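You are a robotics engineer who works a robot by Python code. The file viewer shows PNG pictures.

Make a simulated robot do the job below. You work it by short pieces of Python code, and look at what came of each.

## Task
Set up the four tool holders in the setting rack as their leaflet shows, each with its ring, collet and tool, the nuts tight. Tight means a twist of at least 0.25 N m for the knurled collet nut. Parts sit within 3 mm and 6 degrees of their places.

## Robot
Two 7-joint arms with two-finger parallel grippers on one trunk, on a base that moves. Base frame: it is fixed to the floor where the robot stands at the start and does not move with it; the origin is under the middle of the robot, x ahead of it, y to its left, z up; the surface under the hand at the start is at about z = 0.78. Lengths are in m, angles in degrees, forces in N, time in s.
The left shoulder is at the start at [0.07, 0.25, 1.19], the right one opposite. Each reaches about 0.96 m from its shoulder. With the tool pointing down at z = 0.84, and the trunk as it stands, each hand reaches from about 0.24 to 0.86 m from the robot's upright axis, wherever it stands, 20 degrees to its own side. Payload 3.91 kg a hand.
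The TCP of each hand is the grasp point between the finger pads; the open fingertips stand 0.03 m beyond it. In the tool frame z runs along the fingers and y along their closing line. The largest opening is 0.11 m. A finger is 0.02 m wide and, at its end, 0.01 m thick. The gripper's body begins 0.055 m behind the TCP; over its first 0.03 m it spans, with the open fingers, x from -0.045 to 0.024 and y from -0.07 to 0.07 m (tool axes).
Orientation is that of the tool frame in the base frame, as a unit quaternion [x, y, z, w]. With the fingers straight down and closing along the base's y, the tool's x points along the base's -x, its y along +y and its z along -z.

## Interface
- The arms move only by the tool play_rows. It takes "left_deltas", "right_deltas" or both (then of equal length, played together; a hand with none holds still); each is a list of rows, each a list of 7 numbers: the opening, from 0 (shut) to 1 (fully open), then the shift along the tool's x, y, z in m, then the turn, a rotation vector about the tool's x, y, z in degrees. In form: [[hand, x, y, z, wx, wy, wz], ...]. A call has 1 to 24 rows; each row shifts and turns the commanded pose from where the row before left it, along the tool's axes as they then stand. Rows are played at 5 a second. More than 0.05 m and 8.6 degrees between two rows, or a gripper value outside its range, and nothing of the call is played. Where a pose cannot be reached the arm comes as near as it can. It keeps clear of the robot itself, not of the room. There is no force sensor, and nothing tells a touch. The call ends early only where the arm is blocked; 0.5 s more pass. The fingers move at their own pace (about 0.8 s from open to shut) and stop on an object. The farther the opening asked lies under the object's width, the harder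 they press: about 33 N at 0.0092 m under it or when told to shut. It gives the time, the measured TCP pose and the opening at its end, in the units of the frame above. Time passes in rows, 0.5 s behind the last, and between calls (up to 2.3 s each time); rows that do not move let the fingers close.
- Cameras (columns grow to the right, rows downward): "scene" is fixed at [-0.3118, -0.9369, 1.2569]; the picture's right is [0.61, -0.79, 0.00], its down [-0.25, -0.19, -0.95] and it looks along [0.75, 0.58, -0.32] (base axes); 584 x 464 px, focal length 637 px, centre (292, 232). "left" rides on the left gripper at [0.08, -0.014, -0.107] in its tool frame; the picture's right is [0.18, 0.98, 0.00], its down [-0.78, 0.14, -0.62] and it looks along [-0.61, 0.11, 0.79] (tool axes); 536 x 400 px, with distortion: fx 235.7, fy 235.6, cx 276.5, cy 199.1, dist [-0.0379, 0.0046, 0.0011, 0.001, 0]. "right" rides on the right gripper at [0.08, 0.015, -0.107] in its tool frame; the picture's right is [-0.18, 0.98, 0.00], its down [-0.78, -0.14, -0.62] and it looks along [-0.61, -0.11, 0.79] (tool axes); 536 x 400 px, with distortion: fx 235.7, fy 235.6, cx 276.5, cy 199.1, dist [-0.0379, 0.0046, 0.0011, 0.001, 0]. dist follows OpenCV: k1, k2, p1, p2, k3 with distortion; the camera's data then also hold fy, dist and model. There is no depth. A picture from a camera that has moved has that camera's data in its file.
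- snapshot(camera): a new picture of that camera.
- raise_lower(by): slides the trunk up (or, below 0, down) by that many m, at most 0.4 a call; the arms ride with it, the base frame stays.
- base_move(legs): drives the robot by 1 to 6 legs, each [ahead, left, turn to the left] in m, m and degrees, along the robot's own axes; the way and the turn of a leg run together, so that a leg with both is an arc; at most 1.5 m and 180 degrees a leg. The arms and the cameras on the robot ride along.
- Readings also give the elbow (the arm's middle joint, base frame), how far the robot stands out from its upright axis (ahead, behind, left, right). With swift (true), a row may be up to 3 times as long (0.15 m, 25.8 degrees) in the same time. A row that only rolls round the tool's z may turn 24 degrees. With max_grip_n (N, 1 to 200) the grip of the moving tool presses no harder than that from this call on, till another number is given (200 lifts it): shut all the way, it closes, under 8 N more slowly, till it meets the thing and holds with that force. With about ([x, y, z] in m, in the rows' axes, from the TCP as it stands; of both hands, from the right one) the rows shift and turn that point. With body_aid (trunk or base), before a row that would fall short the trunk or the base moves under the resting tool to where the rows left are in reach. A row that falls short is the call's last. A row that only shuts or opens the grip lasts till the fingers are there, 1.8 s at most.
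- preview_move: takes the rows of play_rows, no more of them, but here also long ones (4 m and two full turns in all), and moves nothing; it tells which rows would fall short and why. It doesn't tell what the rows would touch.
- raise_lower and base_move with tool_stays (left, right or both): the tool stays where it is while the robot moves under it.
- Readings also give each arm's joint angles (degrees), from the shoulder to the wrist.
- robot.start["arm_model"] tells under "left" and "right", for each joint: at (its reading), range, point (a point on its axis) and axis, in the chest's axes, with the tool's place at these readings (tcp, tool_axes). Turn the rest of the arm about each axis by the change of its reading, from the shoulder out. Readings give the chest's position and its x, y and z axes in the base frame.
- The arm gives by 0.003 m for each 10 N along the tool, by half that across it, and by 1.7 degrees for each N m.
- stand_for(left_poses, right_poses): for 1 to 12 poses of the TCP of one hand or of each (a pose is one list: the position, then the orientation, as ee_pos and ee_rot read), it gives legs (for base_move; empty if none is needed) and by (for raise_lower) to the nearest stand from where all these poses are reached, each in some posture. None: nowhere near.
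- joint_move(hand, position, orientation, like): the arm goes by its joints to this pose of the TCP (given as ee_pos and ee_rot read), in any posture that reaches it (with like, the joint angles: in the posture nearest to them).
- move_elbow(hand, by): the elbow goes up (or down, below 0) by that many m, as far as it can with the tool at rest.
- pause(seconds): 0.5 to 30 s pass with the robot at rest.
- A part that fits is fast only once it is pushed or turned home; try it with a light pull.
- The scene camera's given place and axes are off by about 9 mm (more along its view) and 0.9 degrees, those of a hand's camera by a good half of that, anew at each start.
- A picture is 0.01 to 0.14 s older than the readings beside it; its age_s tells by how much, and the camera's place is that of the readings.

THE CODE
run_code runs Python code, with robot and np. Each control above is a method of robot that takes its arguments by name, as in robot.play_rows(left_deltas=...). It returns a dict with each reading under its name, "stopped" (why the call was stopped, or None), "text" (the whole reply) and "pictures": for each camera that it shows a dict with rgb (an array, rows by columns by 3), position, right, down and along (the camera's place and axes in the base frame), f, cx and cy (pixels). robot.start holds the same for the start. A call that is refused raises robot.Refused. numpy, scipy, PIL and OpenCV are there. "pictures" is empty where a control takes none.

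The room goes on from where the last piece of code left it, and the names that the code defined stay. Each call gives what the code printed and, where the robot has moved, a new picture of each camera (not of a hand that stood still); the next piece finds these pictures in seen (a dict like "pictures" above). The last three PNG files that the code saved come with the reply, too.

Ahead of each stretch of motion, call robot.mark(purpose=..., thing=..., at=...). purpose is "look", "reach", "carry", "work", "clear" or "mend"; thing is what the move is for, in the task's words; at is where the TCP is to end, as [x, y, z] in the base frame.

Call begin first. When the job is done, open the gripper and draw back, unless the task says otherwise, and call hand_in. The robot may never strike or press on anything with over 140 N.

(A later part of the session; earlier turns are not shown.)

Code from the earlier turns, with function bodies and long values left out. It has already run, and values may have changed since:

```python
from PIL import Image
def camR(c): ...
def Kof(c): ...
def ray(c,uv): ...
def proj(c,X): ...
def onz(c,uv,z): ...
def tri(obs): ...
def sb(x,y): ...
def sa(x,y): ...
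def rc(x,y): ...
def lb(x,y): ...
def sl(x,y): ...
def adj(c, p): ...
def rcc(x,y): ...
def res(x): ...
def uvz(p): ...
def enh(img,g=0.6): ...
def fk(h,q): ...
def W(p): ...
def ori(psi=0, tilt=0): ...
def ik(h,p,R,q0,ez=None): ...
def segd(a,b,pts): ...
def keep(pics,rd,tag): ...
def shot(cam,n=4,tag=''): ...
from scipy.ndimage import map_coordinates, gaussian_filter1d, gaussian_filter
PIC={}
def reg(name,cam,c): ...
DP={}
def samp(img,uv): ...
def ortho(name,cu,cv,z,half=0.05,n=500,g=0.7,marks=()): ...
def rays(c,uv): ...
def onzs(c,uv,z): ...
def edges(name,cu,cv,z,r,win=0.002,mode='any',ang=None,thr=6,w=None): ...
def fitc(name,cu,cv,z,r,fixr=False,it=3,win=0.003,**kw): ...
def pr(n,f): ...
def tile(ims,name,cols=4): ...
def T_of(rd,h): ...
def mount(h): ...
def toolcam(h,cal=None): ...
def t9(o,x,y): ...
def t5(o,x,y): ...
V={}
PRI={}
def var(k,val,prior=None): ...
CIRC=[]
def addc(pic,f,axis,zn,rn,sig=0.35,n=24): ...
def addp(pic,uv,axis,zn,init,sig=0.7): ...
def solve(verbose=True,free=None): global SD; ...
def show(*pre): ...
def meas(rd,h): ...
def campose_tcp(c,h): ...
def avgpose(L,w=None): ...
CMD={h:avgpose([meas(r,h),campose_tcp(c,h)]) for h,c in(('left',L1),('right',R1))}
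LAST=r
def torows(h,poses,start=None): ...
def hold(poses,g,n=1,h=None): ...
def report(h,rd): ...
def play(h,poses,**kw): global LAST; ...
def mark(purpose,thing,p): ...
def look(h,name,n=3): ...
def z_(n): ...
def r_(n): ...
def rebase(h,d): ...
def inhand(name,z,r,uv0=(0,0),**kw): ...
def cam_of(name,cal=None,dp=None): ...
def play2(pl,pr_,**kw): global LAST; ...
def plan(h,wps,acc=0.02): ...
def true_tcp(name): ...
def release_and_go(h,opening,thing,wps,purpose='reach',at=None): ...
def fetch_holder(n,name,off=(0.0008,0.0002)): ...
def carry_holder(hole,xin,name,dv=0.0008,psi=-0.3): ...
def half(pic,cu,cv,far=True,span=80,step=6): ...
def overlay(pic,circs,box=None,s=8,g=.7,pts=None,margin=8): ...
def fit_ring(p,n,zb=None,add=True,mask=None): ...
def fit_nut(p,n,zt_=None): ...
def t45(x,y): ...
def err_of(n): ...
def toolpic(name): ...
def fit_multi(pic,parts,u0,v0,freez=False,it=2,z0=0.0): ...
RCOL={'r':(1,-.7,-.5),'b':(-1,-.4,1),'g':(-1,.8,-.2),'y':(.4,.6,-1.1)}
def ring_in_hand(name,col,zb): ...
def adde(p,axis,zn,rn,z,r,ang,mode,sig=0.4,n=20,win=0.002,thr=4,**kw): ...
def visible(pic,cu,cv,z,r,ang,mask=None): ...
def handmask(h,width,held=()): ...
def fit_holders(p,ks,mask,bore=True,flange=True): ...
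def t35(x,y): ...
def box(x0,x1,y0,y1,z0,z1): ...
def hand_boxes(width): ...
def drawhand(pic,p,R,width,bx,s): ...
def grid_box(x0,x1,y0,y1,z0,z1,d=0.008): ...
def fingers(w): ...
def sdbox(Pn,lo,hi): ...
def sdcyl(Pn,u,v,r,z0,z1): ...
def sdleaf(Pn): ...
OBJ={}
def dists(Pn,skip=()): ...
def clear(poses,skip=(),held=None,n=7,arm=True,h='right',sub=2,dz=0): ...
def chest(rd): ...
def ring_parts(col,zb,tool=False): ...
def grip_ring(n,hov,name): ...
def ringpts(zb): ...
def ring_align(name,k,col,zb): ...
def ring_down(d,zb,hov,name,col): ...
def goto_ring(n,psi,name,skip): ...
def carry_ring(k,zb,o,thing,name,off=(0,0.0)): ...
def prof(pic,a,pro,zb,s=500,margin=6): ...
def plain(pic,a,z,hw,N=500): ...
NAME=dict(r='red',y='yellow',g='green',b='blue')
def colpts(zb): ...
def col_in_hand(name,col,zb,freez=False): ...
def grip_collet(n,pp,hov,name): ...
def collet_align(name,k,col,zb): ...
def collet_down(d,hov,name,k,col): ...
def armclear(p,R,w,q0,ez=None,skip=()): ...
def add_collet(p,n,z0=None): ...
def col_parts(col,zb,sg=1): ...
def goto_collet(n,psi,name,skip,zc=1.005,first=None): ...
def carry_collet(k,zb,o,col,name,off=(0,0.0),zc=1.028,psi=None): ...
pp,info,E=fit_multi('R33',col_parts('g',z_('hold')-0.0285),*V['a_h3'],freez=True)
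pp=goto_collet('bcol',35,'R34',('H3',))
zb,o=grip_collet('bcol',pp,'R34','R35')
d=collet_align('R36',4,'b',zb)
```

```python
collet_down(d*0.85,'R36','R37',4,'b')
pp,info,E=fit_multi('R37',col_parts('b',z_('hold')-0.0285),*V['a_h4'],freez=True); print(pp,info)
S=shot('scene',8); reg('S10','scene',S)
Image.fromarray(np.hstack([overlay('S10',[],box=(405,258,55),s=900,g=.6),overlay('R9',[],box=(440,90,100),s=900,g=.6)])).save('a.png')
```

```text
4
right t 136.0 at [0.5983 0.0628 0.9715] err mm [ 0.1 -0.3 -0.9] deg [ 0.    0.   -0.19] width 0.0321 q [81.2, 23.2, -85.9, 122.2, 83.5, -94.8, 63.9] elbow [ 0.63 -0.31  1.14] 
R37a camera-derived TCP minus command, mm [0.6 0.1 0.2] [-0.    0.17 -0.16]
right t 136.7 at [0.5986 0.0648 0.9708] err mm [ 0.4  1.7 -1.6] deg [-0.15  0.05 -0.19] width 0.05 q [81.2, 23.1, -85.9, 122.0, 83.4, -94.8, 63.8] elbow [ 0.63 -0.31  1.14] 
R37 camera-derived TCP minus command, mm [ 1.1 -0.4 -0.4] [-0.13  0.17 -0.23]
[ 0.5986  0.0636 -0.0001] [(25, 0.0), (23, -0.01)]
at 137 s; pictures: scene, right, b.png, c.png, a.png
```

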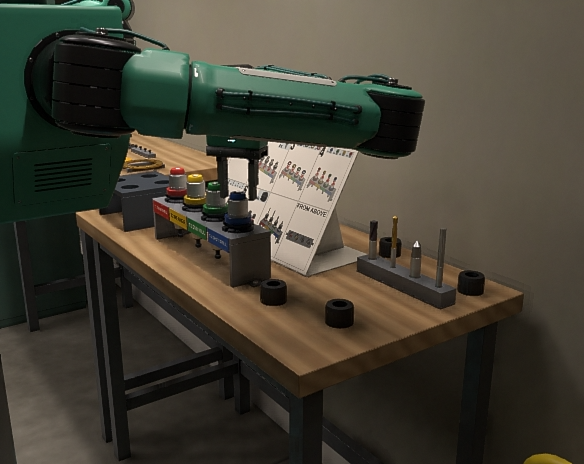

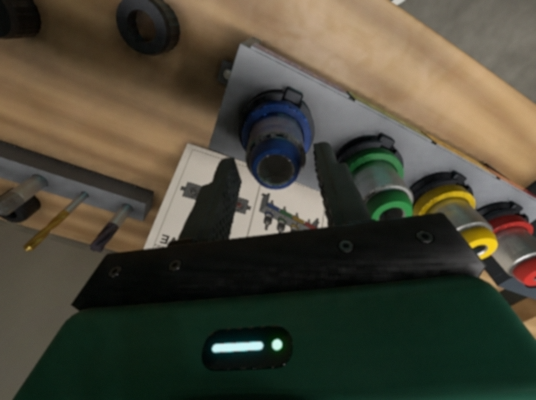

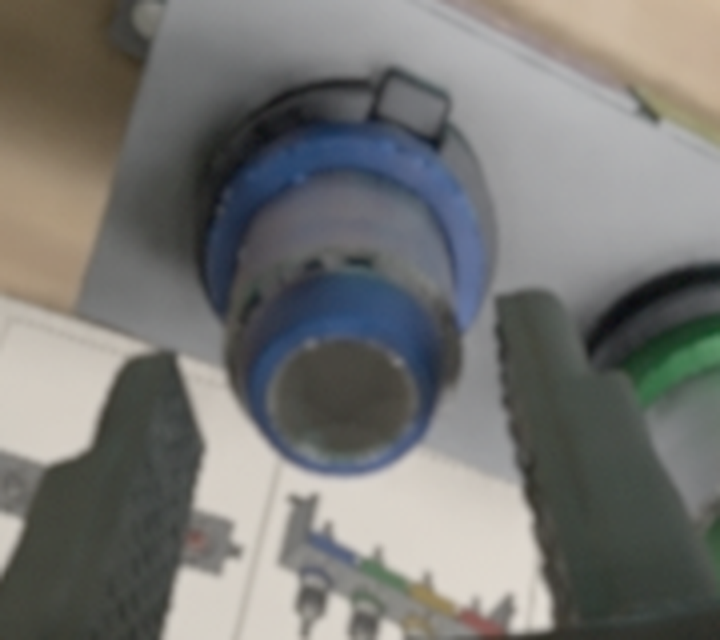

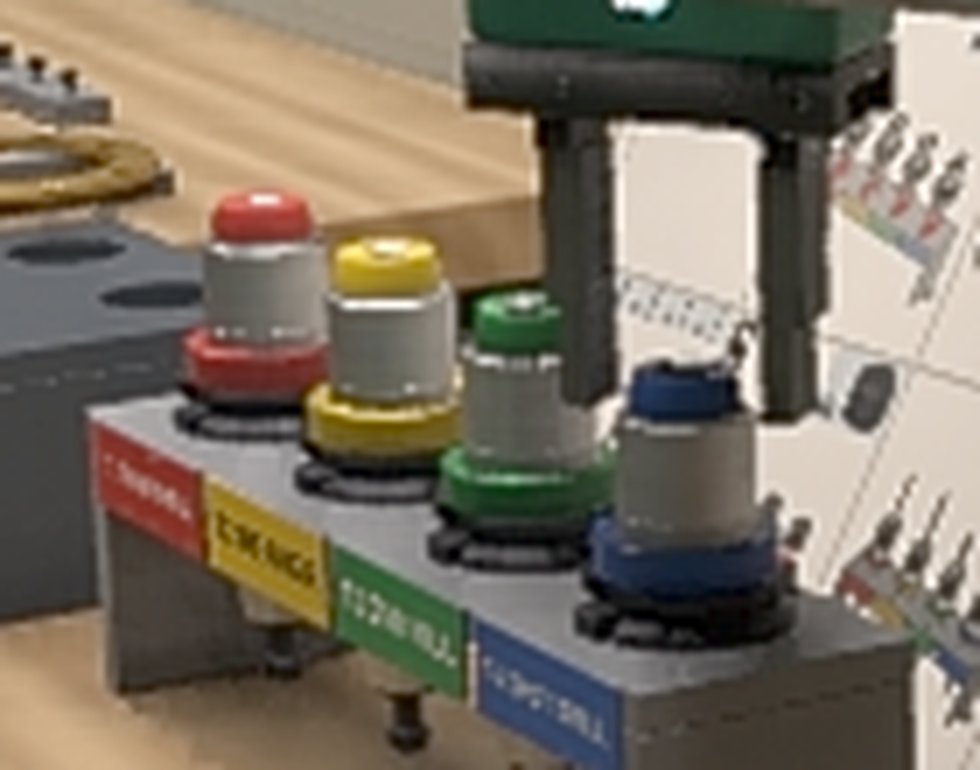

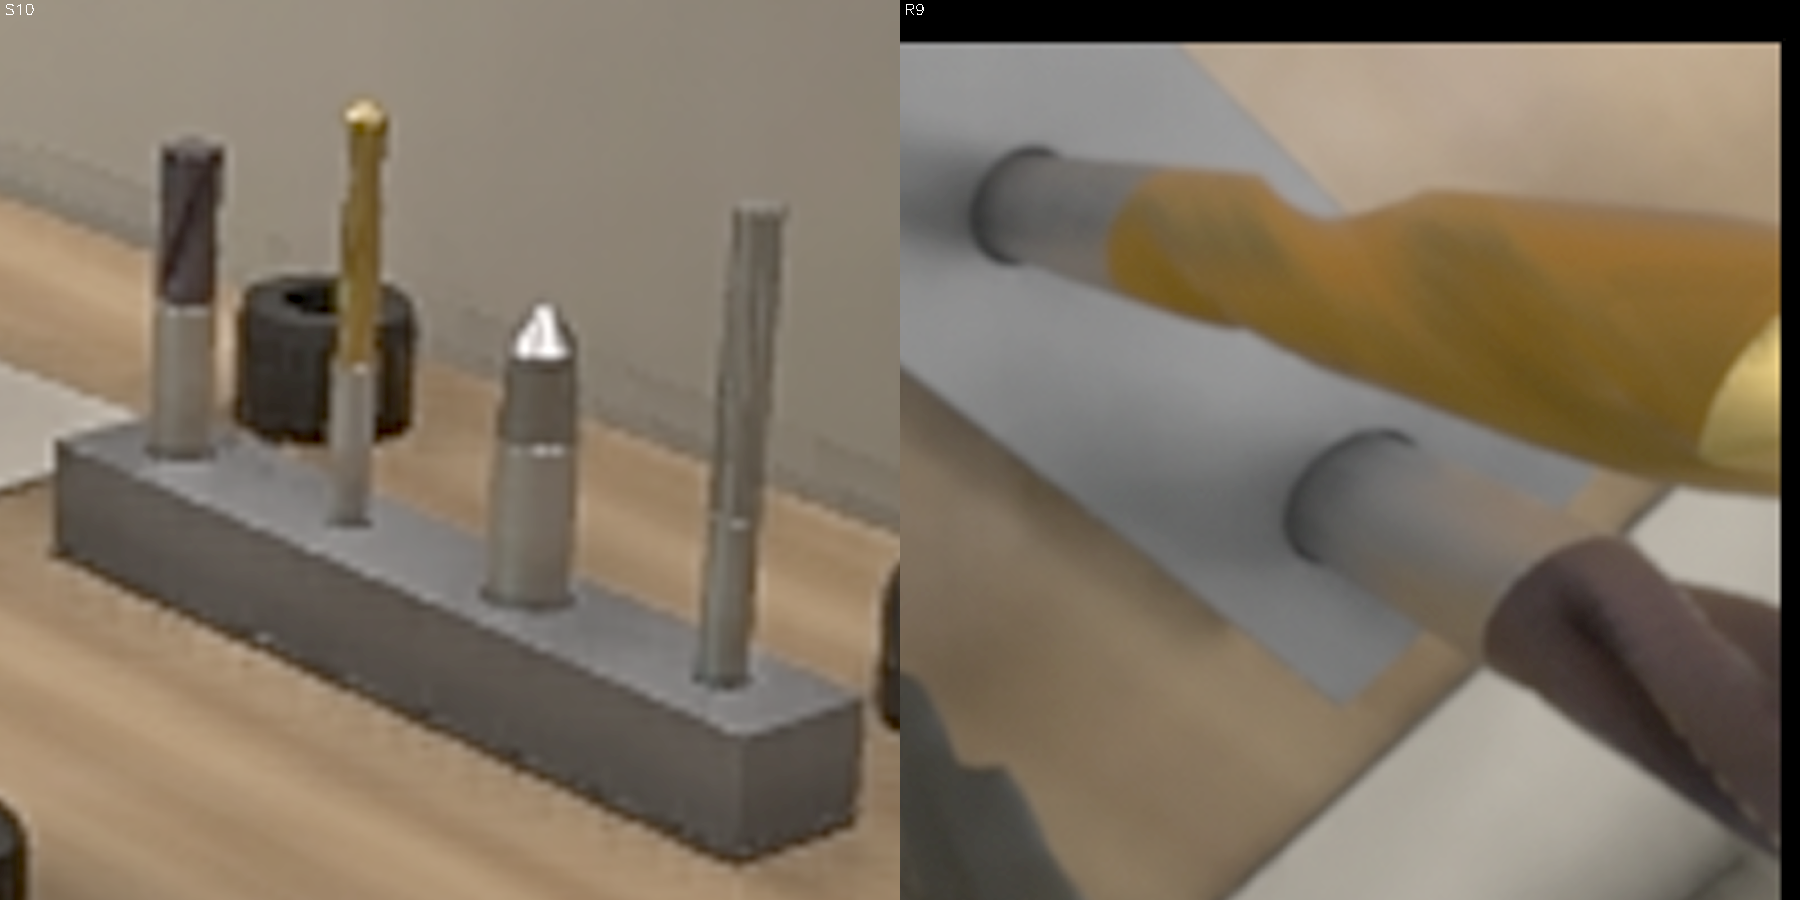

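```python
show('a_dri','a_rea','a_mill','a_spot','z_dri','z_rea','z_mill','z_spot','z_blk')
TOOL=dict(drill=dict(r=.005,k=1,name='twist drill'),reamer=dict(r=.006,k=2,name='reamer'),mill=dict(r=.008,k=3,name='end mill'),spot=dict(r=.010,k=4,name='spot drill'))
for n,T in TOOL.items(): OBJ[n]=(*V['a_'+n],T['r']+.001,.779,z_(n)+.001)
p0=CMD['right'][0]; g=np.array([*V['a_drill'],0.872]); R=ori(35)
ps=plan('right',[dict(p=[*p0[:2],1.005],b=0.025),dict(p=[0.69,-0.10,1.005],b=0.1,g=0.04),dict(p=[*g[:2],0.995],R=R,b=0.03,g=0.034),dict(p=[*g[:2],0.93],v=.02)]); print(len(ps))
m=clear(ps,skip=('H4',),n=9); m2=clear([(g,R,.034/.11)],skip=('table',),sub=1,n=6)
pv=robot.preview_move(right_deltas=torows('right',ps))['text']; print(pv)
assert m>0.006 and m2>0.008 and 'every row' in pv
mark('reach','twist drill',g)
play('right',ps); c=look('right','R38')
a=V['a_drill']
Image.fromarray(overlay('R38',[(*a,.81,.0058),(*a,.848,.005),(*a,z_('drill')-.003,.005)],box=(278,135,90),s=1000,g=.6)).save('a.png')
```

```text
a_reamer [ 0.8267 -0.2622] +- [ 0. -0.]
z_reamer [0.9188] +- [0.]
a_drill [ 0.826  -0.1403] +- [ 0. -0.]
z_drill [0.9145] +- [0.]
z_blk1t [0.8093] +- [0.]
a_mill [ 0.8261 -0.0818] +- [ 0. -0.]
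z_mill [0.8897] +- [0.]
a_spot [ 0.8269 -0.2005] +- [ 0. -0.]
z_spot [0.8784] +- [0.]
13
fing-C4 7 (row 0); fing-drill 11 (row 11); fing-mill 24 (row 12); fing-spot 30 (row 12); fing-H3 39 (row 0); fing-C3 41 (row 0); fing-F4 45 (row 0); fing-F3 52 (row 0); body-leaflet 56 (row 12)
end joints [ 79.  40. -84.  90.  82. -89.  15.] elbow [ 0.57 -0.41  1.13]
fing-drill 11 (row 0); body-drill 14 (row 0); fing-spot 16 (row 0); fing-mill 17 (row 0); fing-block 33 (row 0); body-mill 39 (row 0)
end joints [ 77.  39. -89.  88.  80. -82.  14.] elbow [ 0.57 -0.41  1.11]
every row is in reach
right t 139.8 at [ 0.8261 -0.1392  0.9275] err mm [ 0.2  1.1 -2.5] deg [-0.1   0.21  0.03] width 0.0338 q [78.8, 40.5, -84.1, 90.7, 81.5, -88.7, 15.1] elbow [ 0.57 -0.41  1.13] 
R38 camera-derived TCP minus command, mm [-0.   0.6 -2.2] [-0.07  0.25 -0.03]
at 140 s; pictures: scene, right, a.png
```

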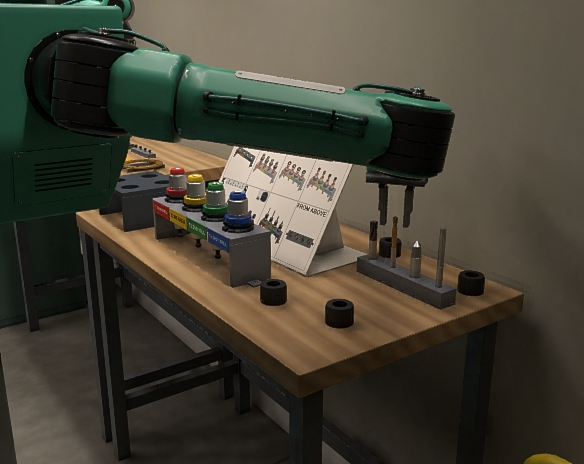

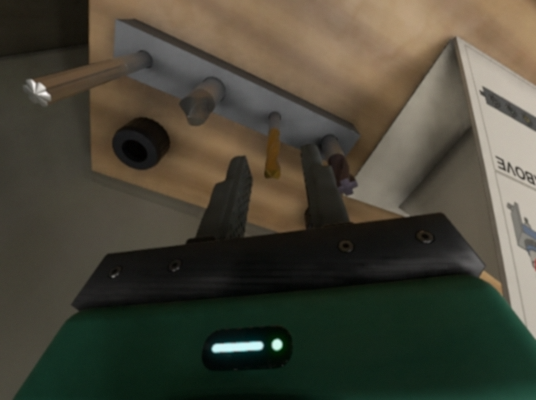

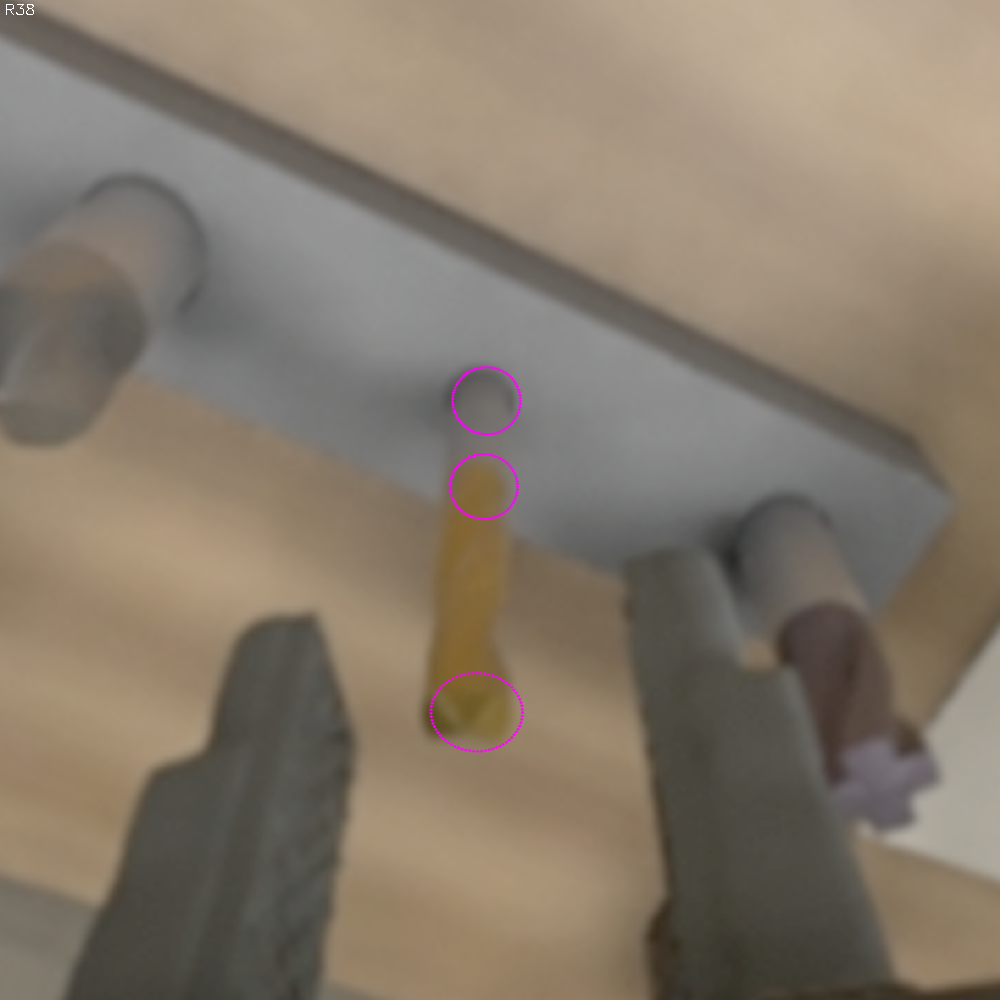

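```python
def inv(p):
    n=p+'i'; cam,c=PIC[p]; d=dict(c); d['rgb']=255-c['rgb']; PIC[n]=(cam,d); DP[n]=DP.get(p,np.zeros(6)); return n
var('z_blk',0.810)
for n in TOOL: var('a_b'+n,V['a_'+n])
def add_hole(p,n,win=.002):
    a=V['a_b'+n]; r0=r_('b'+n) if 'r_b'+n in V else TOOL[n]['r']+.0004
    e=edges(inv(p),*a,z_('blk'),r0,win=win,mode='ridge',ang=half(p,*a,far=False,span=80,step=10),thr=2)
    if len(e)>6: addc(p,dict(e=e,u=a[0],v=a[1],z=z_('blk'),r=r0),'b'+n,'blk','b'+n,sig=.5,n=14)
    PRI['r_b'+n]=(np.array([TOOL[n]['r']+.0003]),np.array([.0003]))
    return e
HV=dict(R38=('drill','mill','spot','reamer'),R9=('drill','mill'),R18=('spot',),R2=('drill','mill','spot','reamer'),R37=('drill','mill','spot'))
def u38(x,y): return np.array([278+(x-500)*.18,135+(y-500)*.18])
addp('R38',u38(470,708),'drill','drill',[0,0,0],1.0); addp('R38',u38(883,785),'mill','mill',[0,0,0],0.8); addp('R38',(37,92.5),'reamer','reamer',[0,0,0],1.0)
addp('R38',u38(913,438),'blkFL','tab',[.808,-.056,.78],1.0); addp('R38',u38(953,494),'blkFL','blk',[0,0,0],1.0)
for it in range(2):
    EE={(p,n):add_hole(p,n) for p,ns in HV.items() for n in ns}; solve(verbose=it==1)
show('cal_r','a_bd','a_bm','a_bs','a_bre','a_dri','a_rea','a_mill','a_spot','z_dri','z_rea','z_mill','z_blk','z_tab','z_hold','r_bd','r_bm','r_bs','r_br'); err_of('R38')
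tile([overlay(p,[(*V['a_b'+n],z_('blk'),r_('b'+n))],s=300,pts=EE[p,n] if len(EE[p,n]) else None,g=.6) for p,n in EE],'a.png',5)
```

```text
median residuals {'L0': 0.29, 'L1': 0.26, 'L10': 0.23, 'L12': 0.2, 'L2': 0.27, 'L3': 0.26, 'L4': 0.26, 'L5': 0.3, 'L8': 0.42, 'R0': 0.41, 'R1': 0.35, 'R11': 0.44, 'R15': 0.36, 'R18': 0.28, 'R2': 0.44, 'R20': 0.38, 'R22': 0.23, 'R24': 0.29, 'R25': 0.23, 'R26': 0.32, 'R28': 0.16, 'R3': 0.26, 'R32': 0.95, 'R36': 0.21, 'R37': 0.42, 'R38': 0.28, 'R4': 0.29, 'R6': 0.33, 'R8': 0.38, 'R9': 0.28, 'S0': 0.29, 'tool': 0.45}
cal_right [ 0.0013  0.0038  0.0041 -0.0022 -0.0099  0.001 ] +- [0.2 0.3 0.3 0.8 0.7 0.6]
a_reamer [ 0.8265 -0.2627] +- [0.8 0.9]
z_reamer [0.9203] +- [1.2]
a_drill [ 0.826  -0.1419] +- [0.8 0.6]
z_drill [0.9128] +- [1.4]
z_tab [0.7808] +- [0.5]
z_blk1t [0.8096] +- [1.8]
z_hold [0.9416] +- [0.4]
a_mill [ 0.8265 -0.0818] +- [1.  1.1]
z_mill [0.8899] +- [1.8]
a_spot [ 0.8268 -0.2005] +- [1.7 1.3]
z_blk [0.8131] +- [0.6]
a_bdrill [ 0.8271 -0.1422] +- [0.3 0.3]
a_breamer [ 0.8265 -0.262 ] +- [0.4 0.4]
a_bmill [ 0.8274 -0.0823] +- [0.3 0.4]
a_bspot [ 0.8268 -0.2021] +- [0.4 0.3]
r_bdrill [0.0051] +- [0.1]
r_bmill [0.0082] +- [0.1]
r_bspot [0.0103] +- [0.2]
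r_breamer [0.0061] +- [0.2]
R38 true [ 0.8266 -0.1401  0.9275] err [ 0.7  0.3 -2.5] [-0.15  0.19  0.01]
at 140 s; pictures: a.png
```

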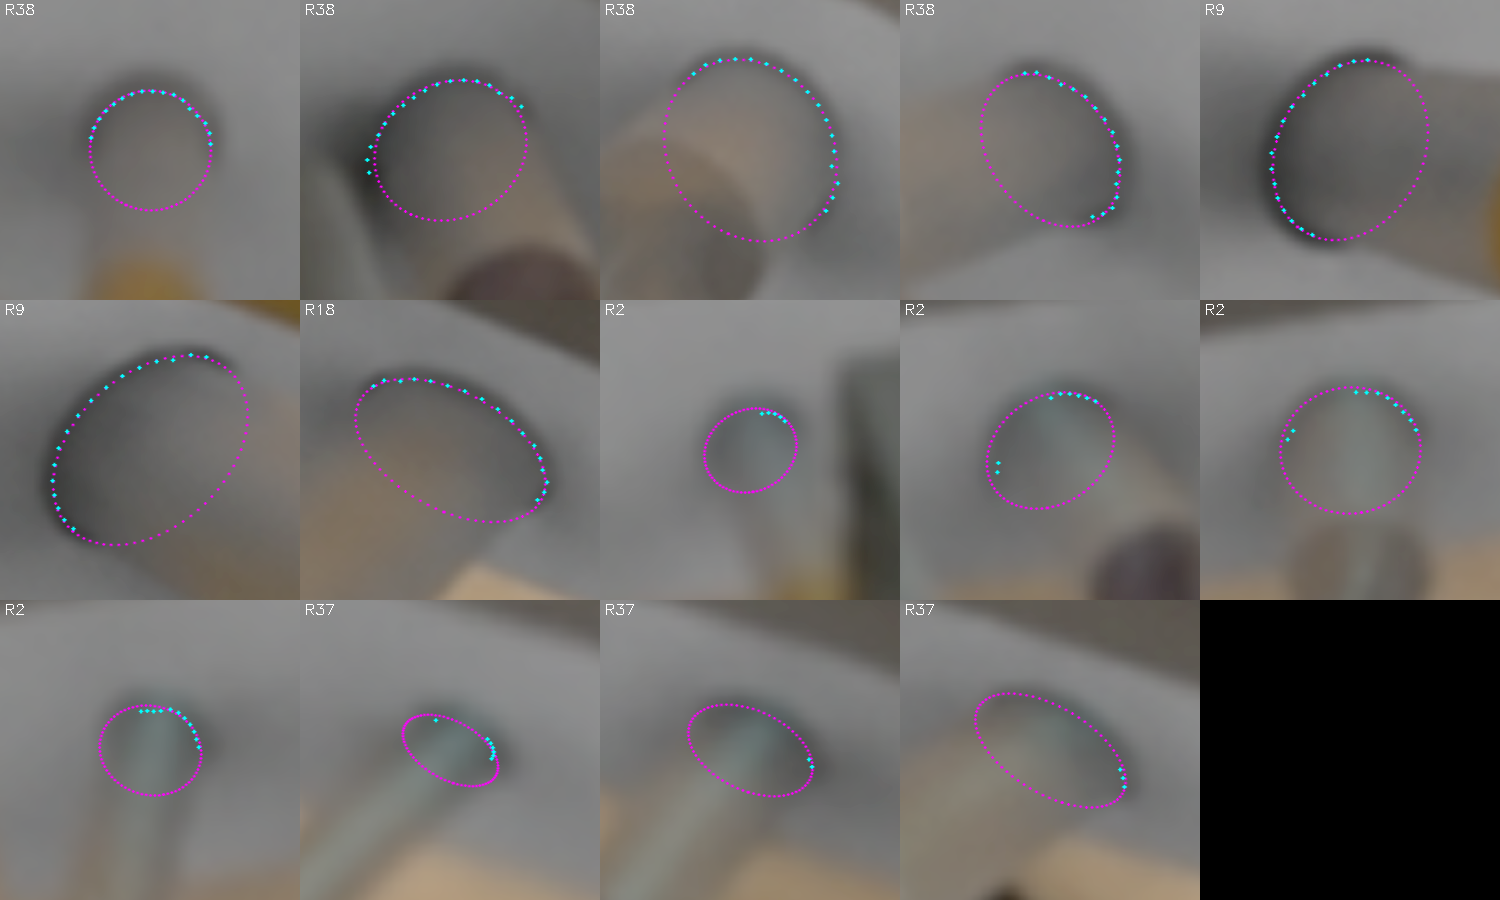

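```python
def tool_sides(name,z0,z1,r,x0=0.0,y0=0.0,n=14,win=0.003):
    """lateral (tool y) place of a rod's two outlines, per tool z"""
    t=toolpic(name); c=PIC[t][1]; out=[]; pts=[]
    ys=np.linspace(-r-win*1.5,r+win*1.5,161)
    for z in np.linspace(z0,z1,n):
        prof_=0
        for dz in(-.001,0,.001):
            uv=proj(c,np.stack([np.full(161,x0),y0+ys,np.full(161,z+dz)],1)); prof_=prof_+samp(c['rgb'],uv)/3
        uv=proj(c,np.stack([np.full(161,x0),y0+ys,np.full(161,z)],1)); step=np.linalg.norm(uv[1]-uv[0])
        G=np.linalg.norm(gaussian_filter1d(prof_,0.5/step,axis=0,order=1),axis=1)/step
        a=np.where(np.abs(ys+r)<win)[0]; b=np.where(np.abs(ys-r)<win)[0]; i=a[G[a].argmax()]; j=b[G[b].argmax()]
        out.append((z,y0+(ys[i]+ys[j])/2,(ys[j]-ys[i])/2,G[i],G[j])); pts+=[uv[i],uv[j]]
    return np.array(out),np.array(pts)
e=true_tcp('R38')[0]-CMD['right'][0]
g=np.array([*V['a_bdrill'],0.8705])-e*[0.8,0.8,0.8]
ps=plan('right',[dict(p=g,v=0.018,g=0.024)]); print(len(ps))
play('right',ps); c=look('right','R39')
for n in('drill','spot','mill'): add_hole('R39',n)
solve(free=['dp_R39'],verbose=False); err_of('R39')
p,R=true_tcp('R39'); print('hole in the tool frame',R.T@(np.array([*V['a_bdrill'],z_('blk')])-p)*1000)
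o,pts_=tool_sides('R39',-.035,.02,.005,win=.0025); print(o*[1000,1000,1000,1,1])
a=V['a_bdrill']
Image.fromarray(overlay('R39',[(*a,z_('blk'),.0052),(*a,.849,.005),(*a,.911,.005)],box=(278,185,80),s=1000,g=.6,pts=pts_)).save('a.png')
```

```text
4
right t 141.2 at [ 0.8266 -0.1421  0.8716] err mm [ 0.   0.3 -0.9] deg [ 0.31  0.15 -0.08] width 0.0241 q [74.6, 39.8, -86.4, 88.3, 78.5, -83.3, 14.0] elbow [ 0.57 -0.41  1.11] 
R39 camera-derived TCP minus command, mm [ 1.3  0.  -0.4] [ 0.13  0.18 -0.02]
R39 true [ 0.827  -0.1428  0.872 ] err [ 0.4 -0.4 -0.5] [ 0.18  0.17 -0.05]
hole in the tool frame [-0.4758  0.1688 58.974 ]
[[-35.       0.4375   4.9219   4.5476   5.1159]
 [-30.7692   0.1641   4.7578  44.9251  40.3613]
 [-26.5385  -0.1641   4.2109  45.0393  27.1125]
 [-22.3077  -0.2734   3.7734  32.5279  26.1341]
 [-18.0769   0.1641   4.2109  23.2758  29.1664]
 [-13.8462   0.4375   4.8125  27.8279  38.0026]
 [ -9.6154   0.3281   4.9219  31.7411  39.6864]
 [ -5.3846   0.3281   4.9219  31.544   31.2371]
 [ -1.1538   0.3281   4.9219  35.2177  22.0131]
 [  3.0769   0.2734   5.0859  31.039   17.0966]
 [  7.3077   0.2188   4.9219  24.1785  15.272 ]
 [ 11.5385  -0.0547   4.6484  20.5072  15.9024]
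 [ 15.7692   0.0547   4.7578  13.7755  16.0658]
 [ 20.       0.1641   4.9766  10.072   16.4226]]
at 141 s; pictures: scene, right, a.png
```

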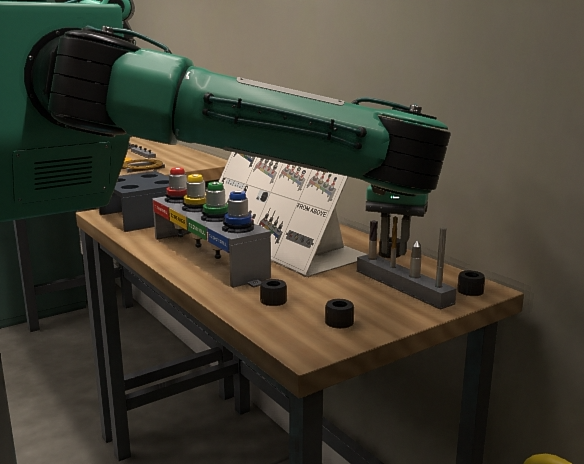

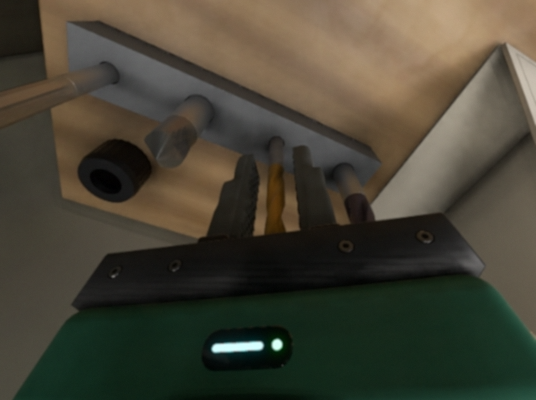

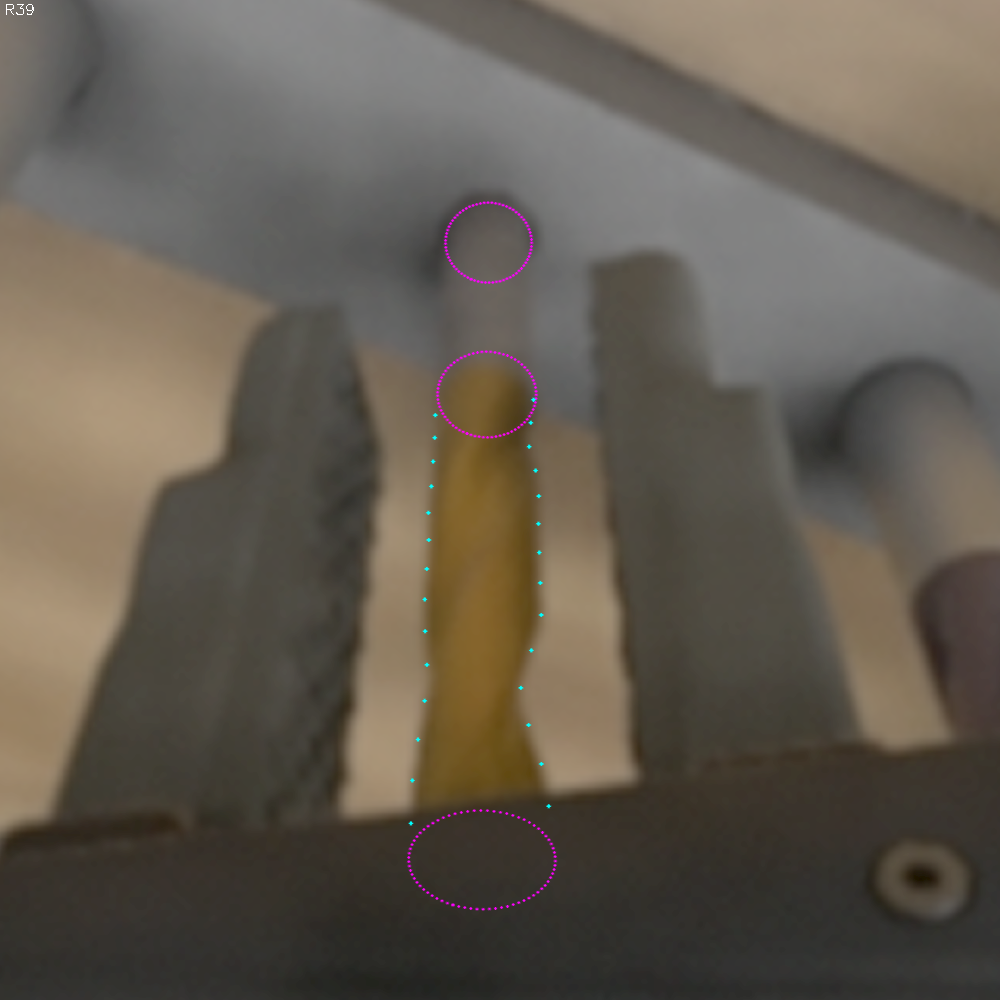

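```python
play('right',hold([],0.002,1,'right')); c=look('right','R40')
for n in('drill','spot','mill'): add_hole('R40',n)
solve(free=['dp_R40'],verbose=False); err_of('R40')
p,R=true_tcp('R40'); hole_t=R.T@(np.array([*V['a_bdrill'],z_('blk')])-p); ax_t=R.T@[0,0,-1.]; print(hole_t*1000,ax_t)
o,pts_=tool_sides('R40',.034,.056,.005,n=8,win=.002); print(o*[1000,1000,1000,1,1])
assert 0.007<LAST['right_gripper_width']<0.0115
p0=CMD['right'][0]; OBJ.pop('drill')
mark('carry','twist drill',[*V['a_h1'],1.0])
ps=plan('right',[dict(p=p0+[0,0,0.035],v=0.012),dict(p=p0+[0,0,0.075],v=0.03)]); print(len(ps))
play('right',ps); c=look('right','R41')
S=shot('scene',8); reg('S11','scene',S)
p,R=true_tcp('R41')
Image.fromarray(np.hstack([overlay('S11',[(*(p+R@[0,0,z]),.005) for z in(.085,.09)],box=(402,240,55),s=900,g=.6),overlay(toolpic('R41'),[(0,0,z,.005) for z in(.085,.09)],box=(278,140,45),s=900,g=.6)])).save('a.png')
```

```text
right t 142.3 at [ 0.8267 -0.1415  0.8718] err mm [ 0.1  0.8 -0.7] deg [-0.2   0.15 -0.08] width 0.0094 q [74.7, 39.7, -86.4, 88.3, 78.4, -83.4, 14.2] elbow [ 0.57 -0.41  1.11] 
R40 camera-derived TCP minus command, mm [ 1.   0.5 -1.8] [-0.07  0.23 -0.07]
R40 true [ 0.8272 -0.1421  0.8718] err [ 0.6  0.3 -0.7] [-0.15  0.18 -0.09]
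[-0.0942 -0.0116 58.7197] [-0.0041  0.0004  1.    ]
[[34.     -1.45    4.95   11.227   4.8809]
 [37.1429 -1.95    4.95   10.5139  4.9372]
 [40.2857 -0.9     4.4     9.913   8.1796]
 [43.4286 -0.95    4.45   10.2869  9.7292]
 [46.5714 -1.      4.5     8.4867  9.9822]
 [49.7143  0.35    4.25    4.653   4.3342]
 [52.8571  1.05    4.85    5.155  10.9877]
 [56.      0.95    5.15    5.8395 19.4079]]
6
right t 144.1 at [ 0.8271 -0.1436  0.9448] err mm [ 0.5 -1.2 -2.7] deg [-0.15  0.05 -0.08] width 0.0094 q [79.5, 40.9, -82.9, 91.1, 82.0, -90.3, 15.0] elbow [ 0.57 -0.41  1.14] 
R41 camera-derived TCP minus command, mm [ 0.4 -0.9 -0.9] [-0.06  0.09  0.01]
at 144 s; pictures: scene, right, a.png
```

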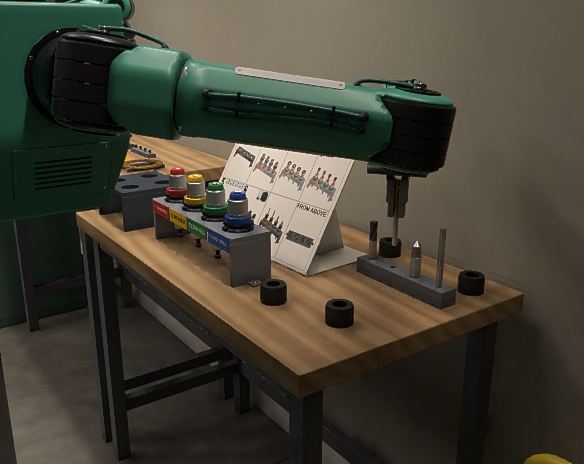

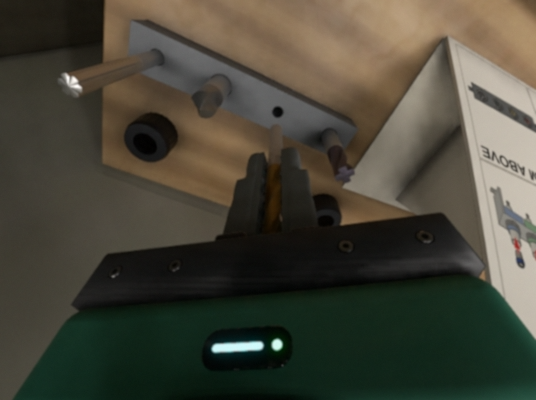

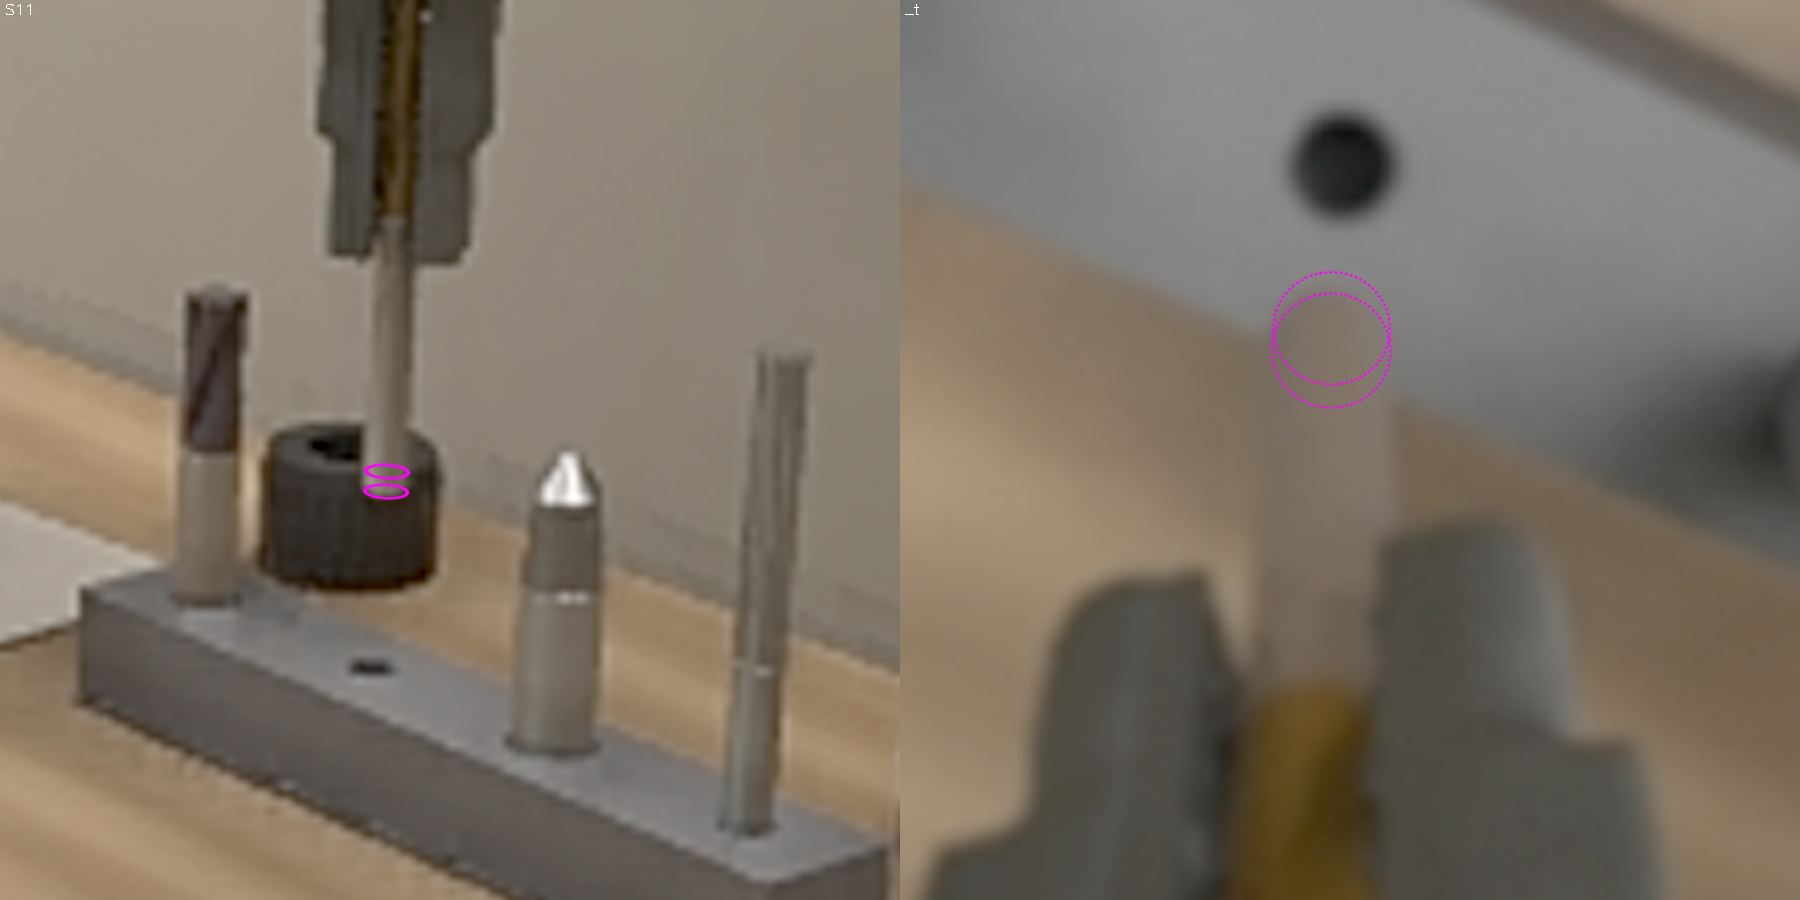

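```python
f=fitc('R41',*V['a_bdrill'],z_('blk'),.0055,mode='rise',win=.002); pr('hole',f)
def rodpts(r,z0,z1,x0=0):
    a=np.radians(np.arange(0,360,45)); return (2*r,np.array([[x0+r*np.cos(t),r*np.sin(t),z] for t in a for z in np.linspace(z0,z1,10)]))
def carry_tool(k,end,r,name,psi=35,via=None,zc=None,off=(0,0),first=None):
    p0=CMD['right'][0]; R=ori(psi); zh=z_('hold')+0.011+0.006+end[2]; zc=zh+0.027 if zc is None else zc
    t=V['a_h%d'%k]-(R@[end[0],end[1],0])[:2]+off
    w=(first or [])+[dict(p=[p0[0],p0[1],zc],b=0.07)]+([dict(p=[*via,zc],b=0.1)] if via else [])+[dict(p=[*t,zc],R=R,b=0.018),dict(p=[*t,zh],v=0.008)]
    ps=plan('right',w); print(len(ps))
    m=clear(ps[:-2],skip=('table','block'),held=rodpts(r,.03,end[2]))
    pv=robot.preview_move(right_deltas=torows('right',ps))['text']; print(pv)
    assert m>0.007 and 'every row' in pv
    play('right',ps); look('right',name,6)
end=np.array([-0.0002,-0.0001,0.089])
carry_tool(1,end,.005,'R42',via=(0.69,-0.09))
S=shot('scene',8); reg('S12','scene',S)
p,R=true_tcp('R42'); e_=p+R@end; a=V['a_h1']
Image.fromarray(np.hstack([overlay('S12',[(*e_,.005),(*a,z_('hold')+.011,.0142)],box=(177,165,25),s=800,g=.6),overlay('R42',[(*e_,.005),(*a,z_('hold')+.011,.0142),(*a,z_('hold')+.011,.0065)],box=(278,125,45),s=800,g=.6)])).save('a.png')
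```

```text
hole 0.8263 -0.1431 z 0.8131 r 0.0052 n 60 rms 0.07
20
held-C1 21 (row 17); held-H1 32 (row 17); held-C2 34 (row 13); held-C3 38 (row 11); held-spot 42 (row 0); held-H2 45 (row 13); held-mill 47 (row 0)
end joints [ 92. -17. -83.  81.  91. -96.  64.] elbow [ 0.63 -0.03  1.21]
every row is in reach
right t 148.9 at [0.599  0.334  1.0455] err mm [ 1.  -0.1 -2.1] deg [-0.15  0.05 -0.08] width 0.0094 q [92.2, -16.3, -84.8, 82.9, 91.5, -94.7, 64.6] elbow [ 0.64 -0.04  1.21] 
R42 camera-derived TCP minus command, mm [ 0.5  0.2 -1.5] [-0.11  0.01 -0.02]
at 149 s; pictures: scene, right, a.png
```

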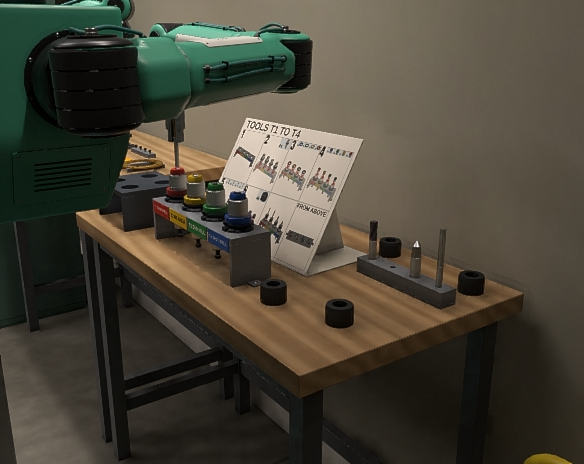

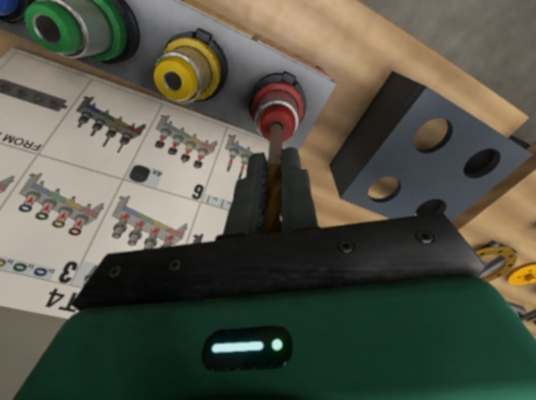

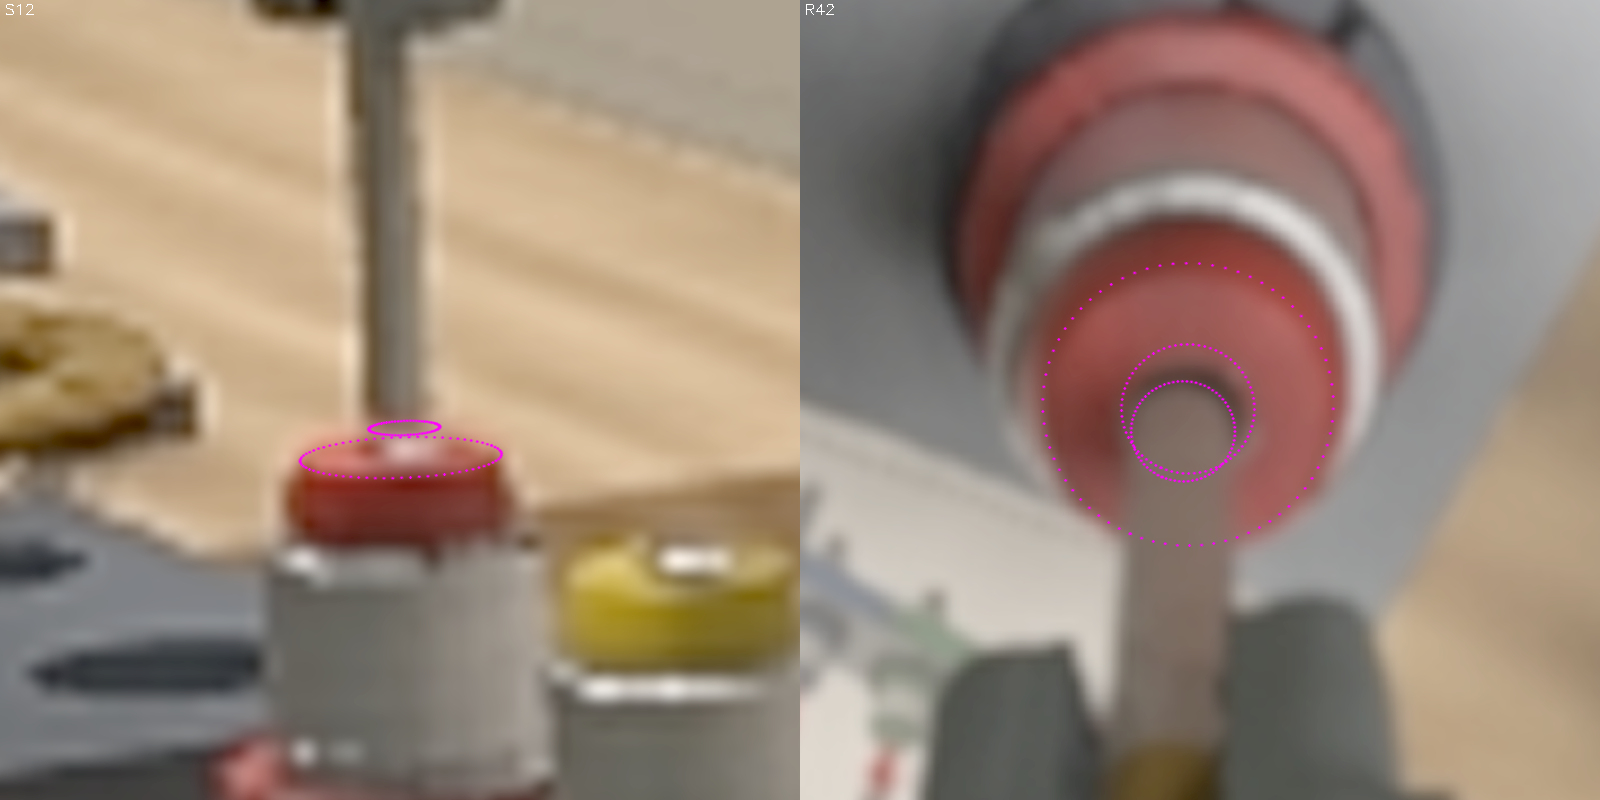

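```python
CK='rygb'
for k in range(1,5): var('a_C%d'%k,V['a_h%d'%k])
var('z_cT',z_('hold')+.011)
def add_station(p,k,mask,rim=True,top=True,flange=True):
    a=V['a_h%d'%k]; E=[np.zeros((0,2))]; w=np.array(RCOL[CK[k-1]])
    if rim:
        ang=visible(p,*a,z_('hold'),.018,half(p,*a,far=False,span=66,step=6),mask)
        if len(ang)>8: E.append(adde(p,'h%d'%k,'hold','rim2',0,.0183,ang,'ridge',sig=.6,n=14,thr=12))
    if top:
        ang=visible(p,*a,z_('cT'),.0142,half(p,*a,far=True,span=66,step=4),mask)
        if len(ang)>8: E.append(adde(p,'C%d'%k,'cT','colT',0,.0142,ang,'w',w=-w,sig=.5,n=16,thr=8))
    if flange: E.append(fit_holders(p,[k],mask,bore=False))
    return np.vstack(E)
def rodmask(r,zend): return handmask('right',2*r,[dict(x=0,prof=[(-.03,r),(zend,r)])])
mk=rodmask(.005,.089)
VIEWS={'R42':((1,2,3),mk),'R37':((4,3),handmask('right',.05)),'R33':((3,),handmask('right',.05)),'R25':((1,),handmask('right',.05)),'R36':((3,1),handmask('right',.033)),'R32':((2,),handmask('right',.033)),'R29':((2,),handmask('right',.05))}
CIRC[:]=[q for q in CIRC if not(q[0]=='R32' and q[2]=='h3' and q[4]=='bore')]
for it in range(2):
    EE={(p,k):add_station(p,k,m) for p,(ks,m) in VIEWS.items() for k in ks}; solve(verbose=it==1)
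show('a_h','a_C','z_cT','z_hold','r_rim','r_colT','dp_R42'); err_of('R42')
p,R=true_tcp('R42'); e_=p+R@end; print('end',e_,'correction',(V['a_C1']-e_[:2])*1000)
o,pts_=tool_sides('R42',.04,.085,.005,n=10,win=.0015); print(o*[1000,1000,1000,1,1])
tile([overlay('R42',[(*V['a_C%d'%k],z_('cT'),r_('colT')),(*V['a_C%d'%k],z_('cT'),TOOL[n]['r']+.0012),(*V['a_h%d'%k],z_('hold'),r_('rim2'))],s=600,g=.6,pts=EE['R42',k]) for k,n in((1,'drill'),(2,'reamer'),(3,'mill'))],'a.png',3)
```

```text
median residuals {'L0': 0.26, 'L1': 0.25, 'L10': 0.24, 'L12': 0.21, 'L2': 0.26, 'L3': 0.24, 'L4': 0.27, 'L5': 0.32, 'L8': 0.43, 'R0': 0.41, 'R1': 0.34, 'R11': 0.46, 'R15': 0.35, 'R18': 0.27, 'R2': 0.45, 'R20': 0.34, 'R22': 0.22, 'R24': 0.28, 'R25': 0.42, 'R26': 0.29, 'R28': 0.15, 'R29': 0.31, 'R3': 0.25, 'R32': 0.52, 'R33': 0.3, 'R36': 0.5, 'R37': 0.33, 'R38': 0.38, 'R39': 0.35, 'R4': 0.28, 'R40': 0.19, 'R42': 0.47, 'R6': 0.35, 'R8': 0.37, 'R9': 0.31, 'S0': 0.32, 'tool': 0.38}
a_h1 [0.5983 0.334 ] +- [0.2 0.2]
a_h2 [0.5982 0.2441] +- [0.2 0.1]
a_h3 [0.5978 0.1539] +- [0.2 0.1]
a_h4 [0.5977 0.0637] +- [0.2 0.2]
z_hold [0.9413] +- [0.3]
r_rim [0.018] +- [0.]
r_colT [0.0141] +- [0.1]
a_C1 [0.5979 0.3342] +- [0.3 0.2]
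a_C2 [0.5965 0.2436] +- [0.2 0.2]
a_C3 [0.5972 0.153 ] +- [0.2 0.2]
a_C4 [0.596 0.063] +- [0.3 0.3]
z_cT [0.9543] +- [0.4]
r_rim2 [0.0188] +- [0.1]
dp_R42 [ 0.0004 -0.0005 -0.0015 -0.0004 -0.0009  0.0006] +- [0.3 0.3 0.3 1.  0.9 0.8]
R42 true [0.5974 0.3338 1.0467] err [-0.6 -0.2 -0.9] [-0.14  0.   -0.11]
end [0.5976 0.3336 0.9577] correction [0.254  0.5115]
[[40.     -0.8156  4.35   66.1147 14.6827]
 [45.     -0.8609  4.4859 72.8059 20.3733]
 [50.     -0.4078  4.9391 65.5636 42.0912]
 [55.     -0.4531  4.8938 60.7861 36.4667]
 [60.     -0.3172  4.9391 59.6775 21.8655]
 [65.     -0.4531  5.075  47.2188 10.0671]
 [70.     -0.9516  5.4828 21.1613 10.5493]
 [75.     -0.5437  5.1656  8.3672  8.9818]
 [80.      0.5438  5.7094 10.5049  7.6693]
 [85.      0.3625  5.6188 15.2711 20.5886]]
at 149 s; pictures: a.png
```

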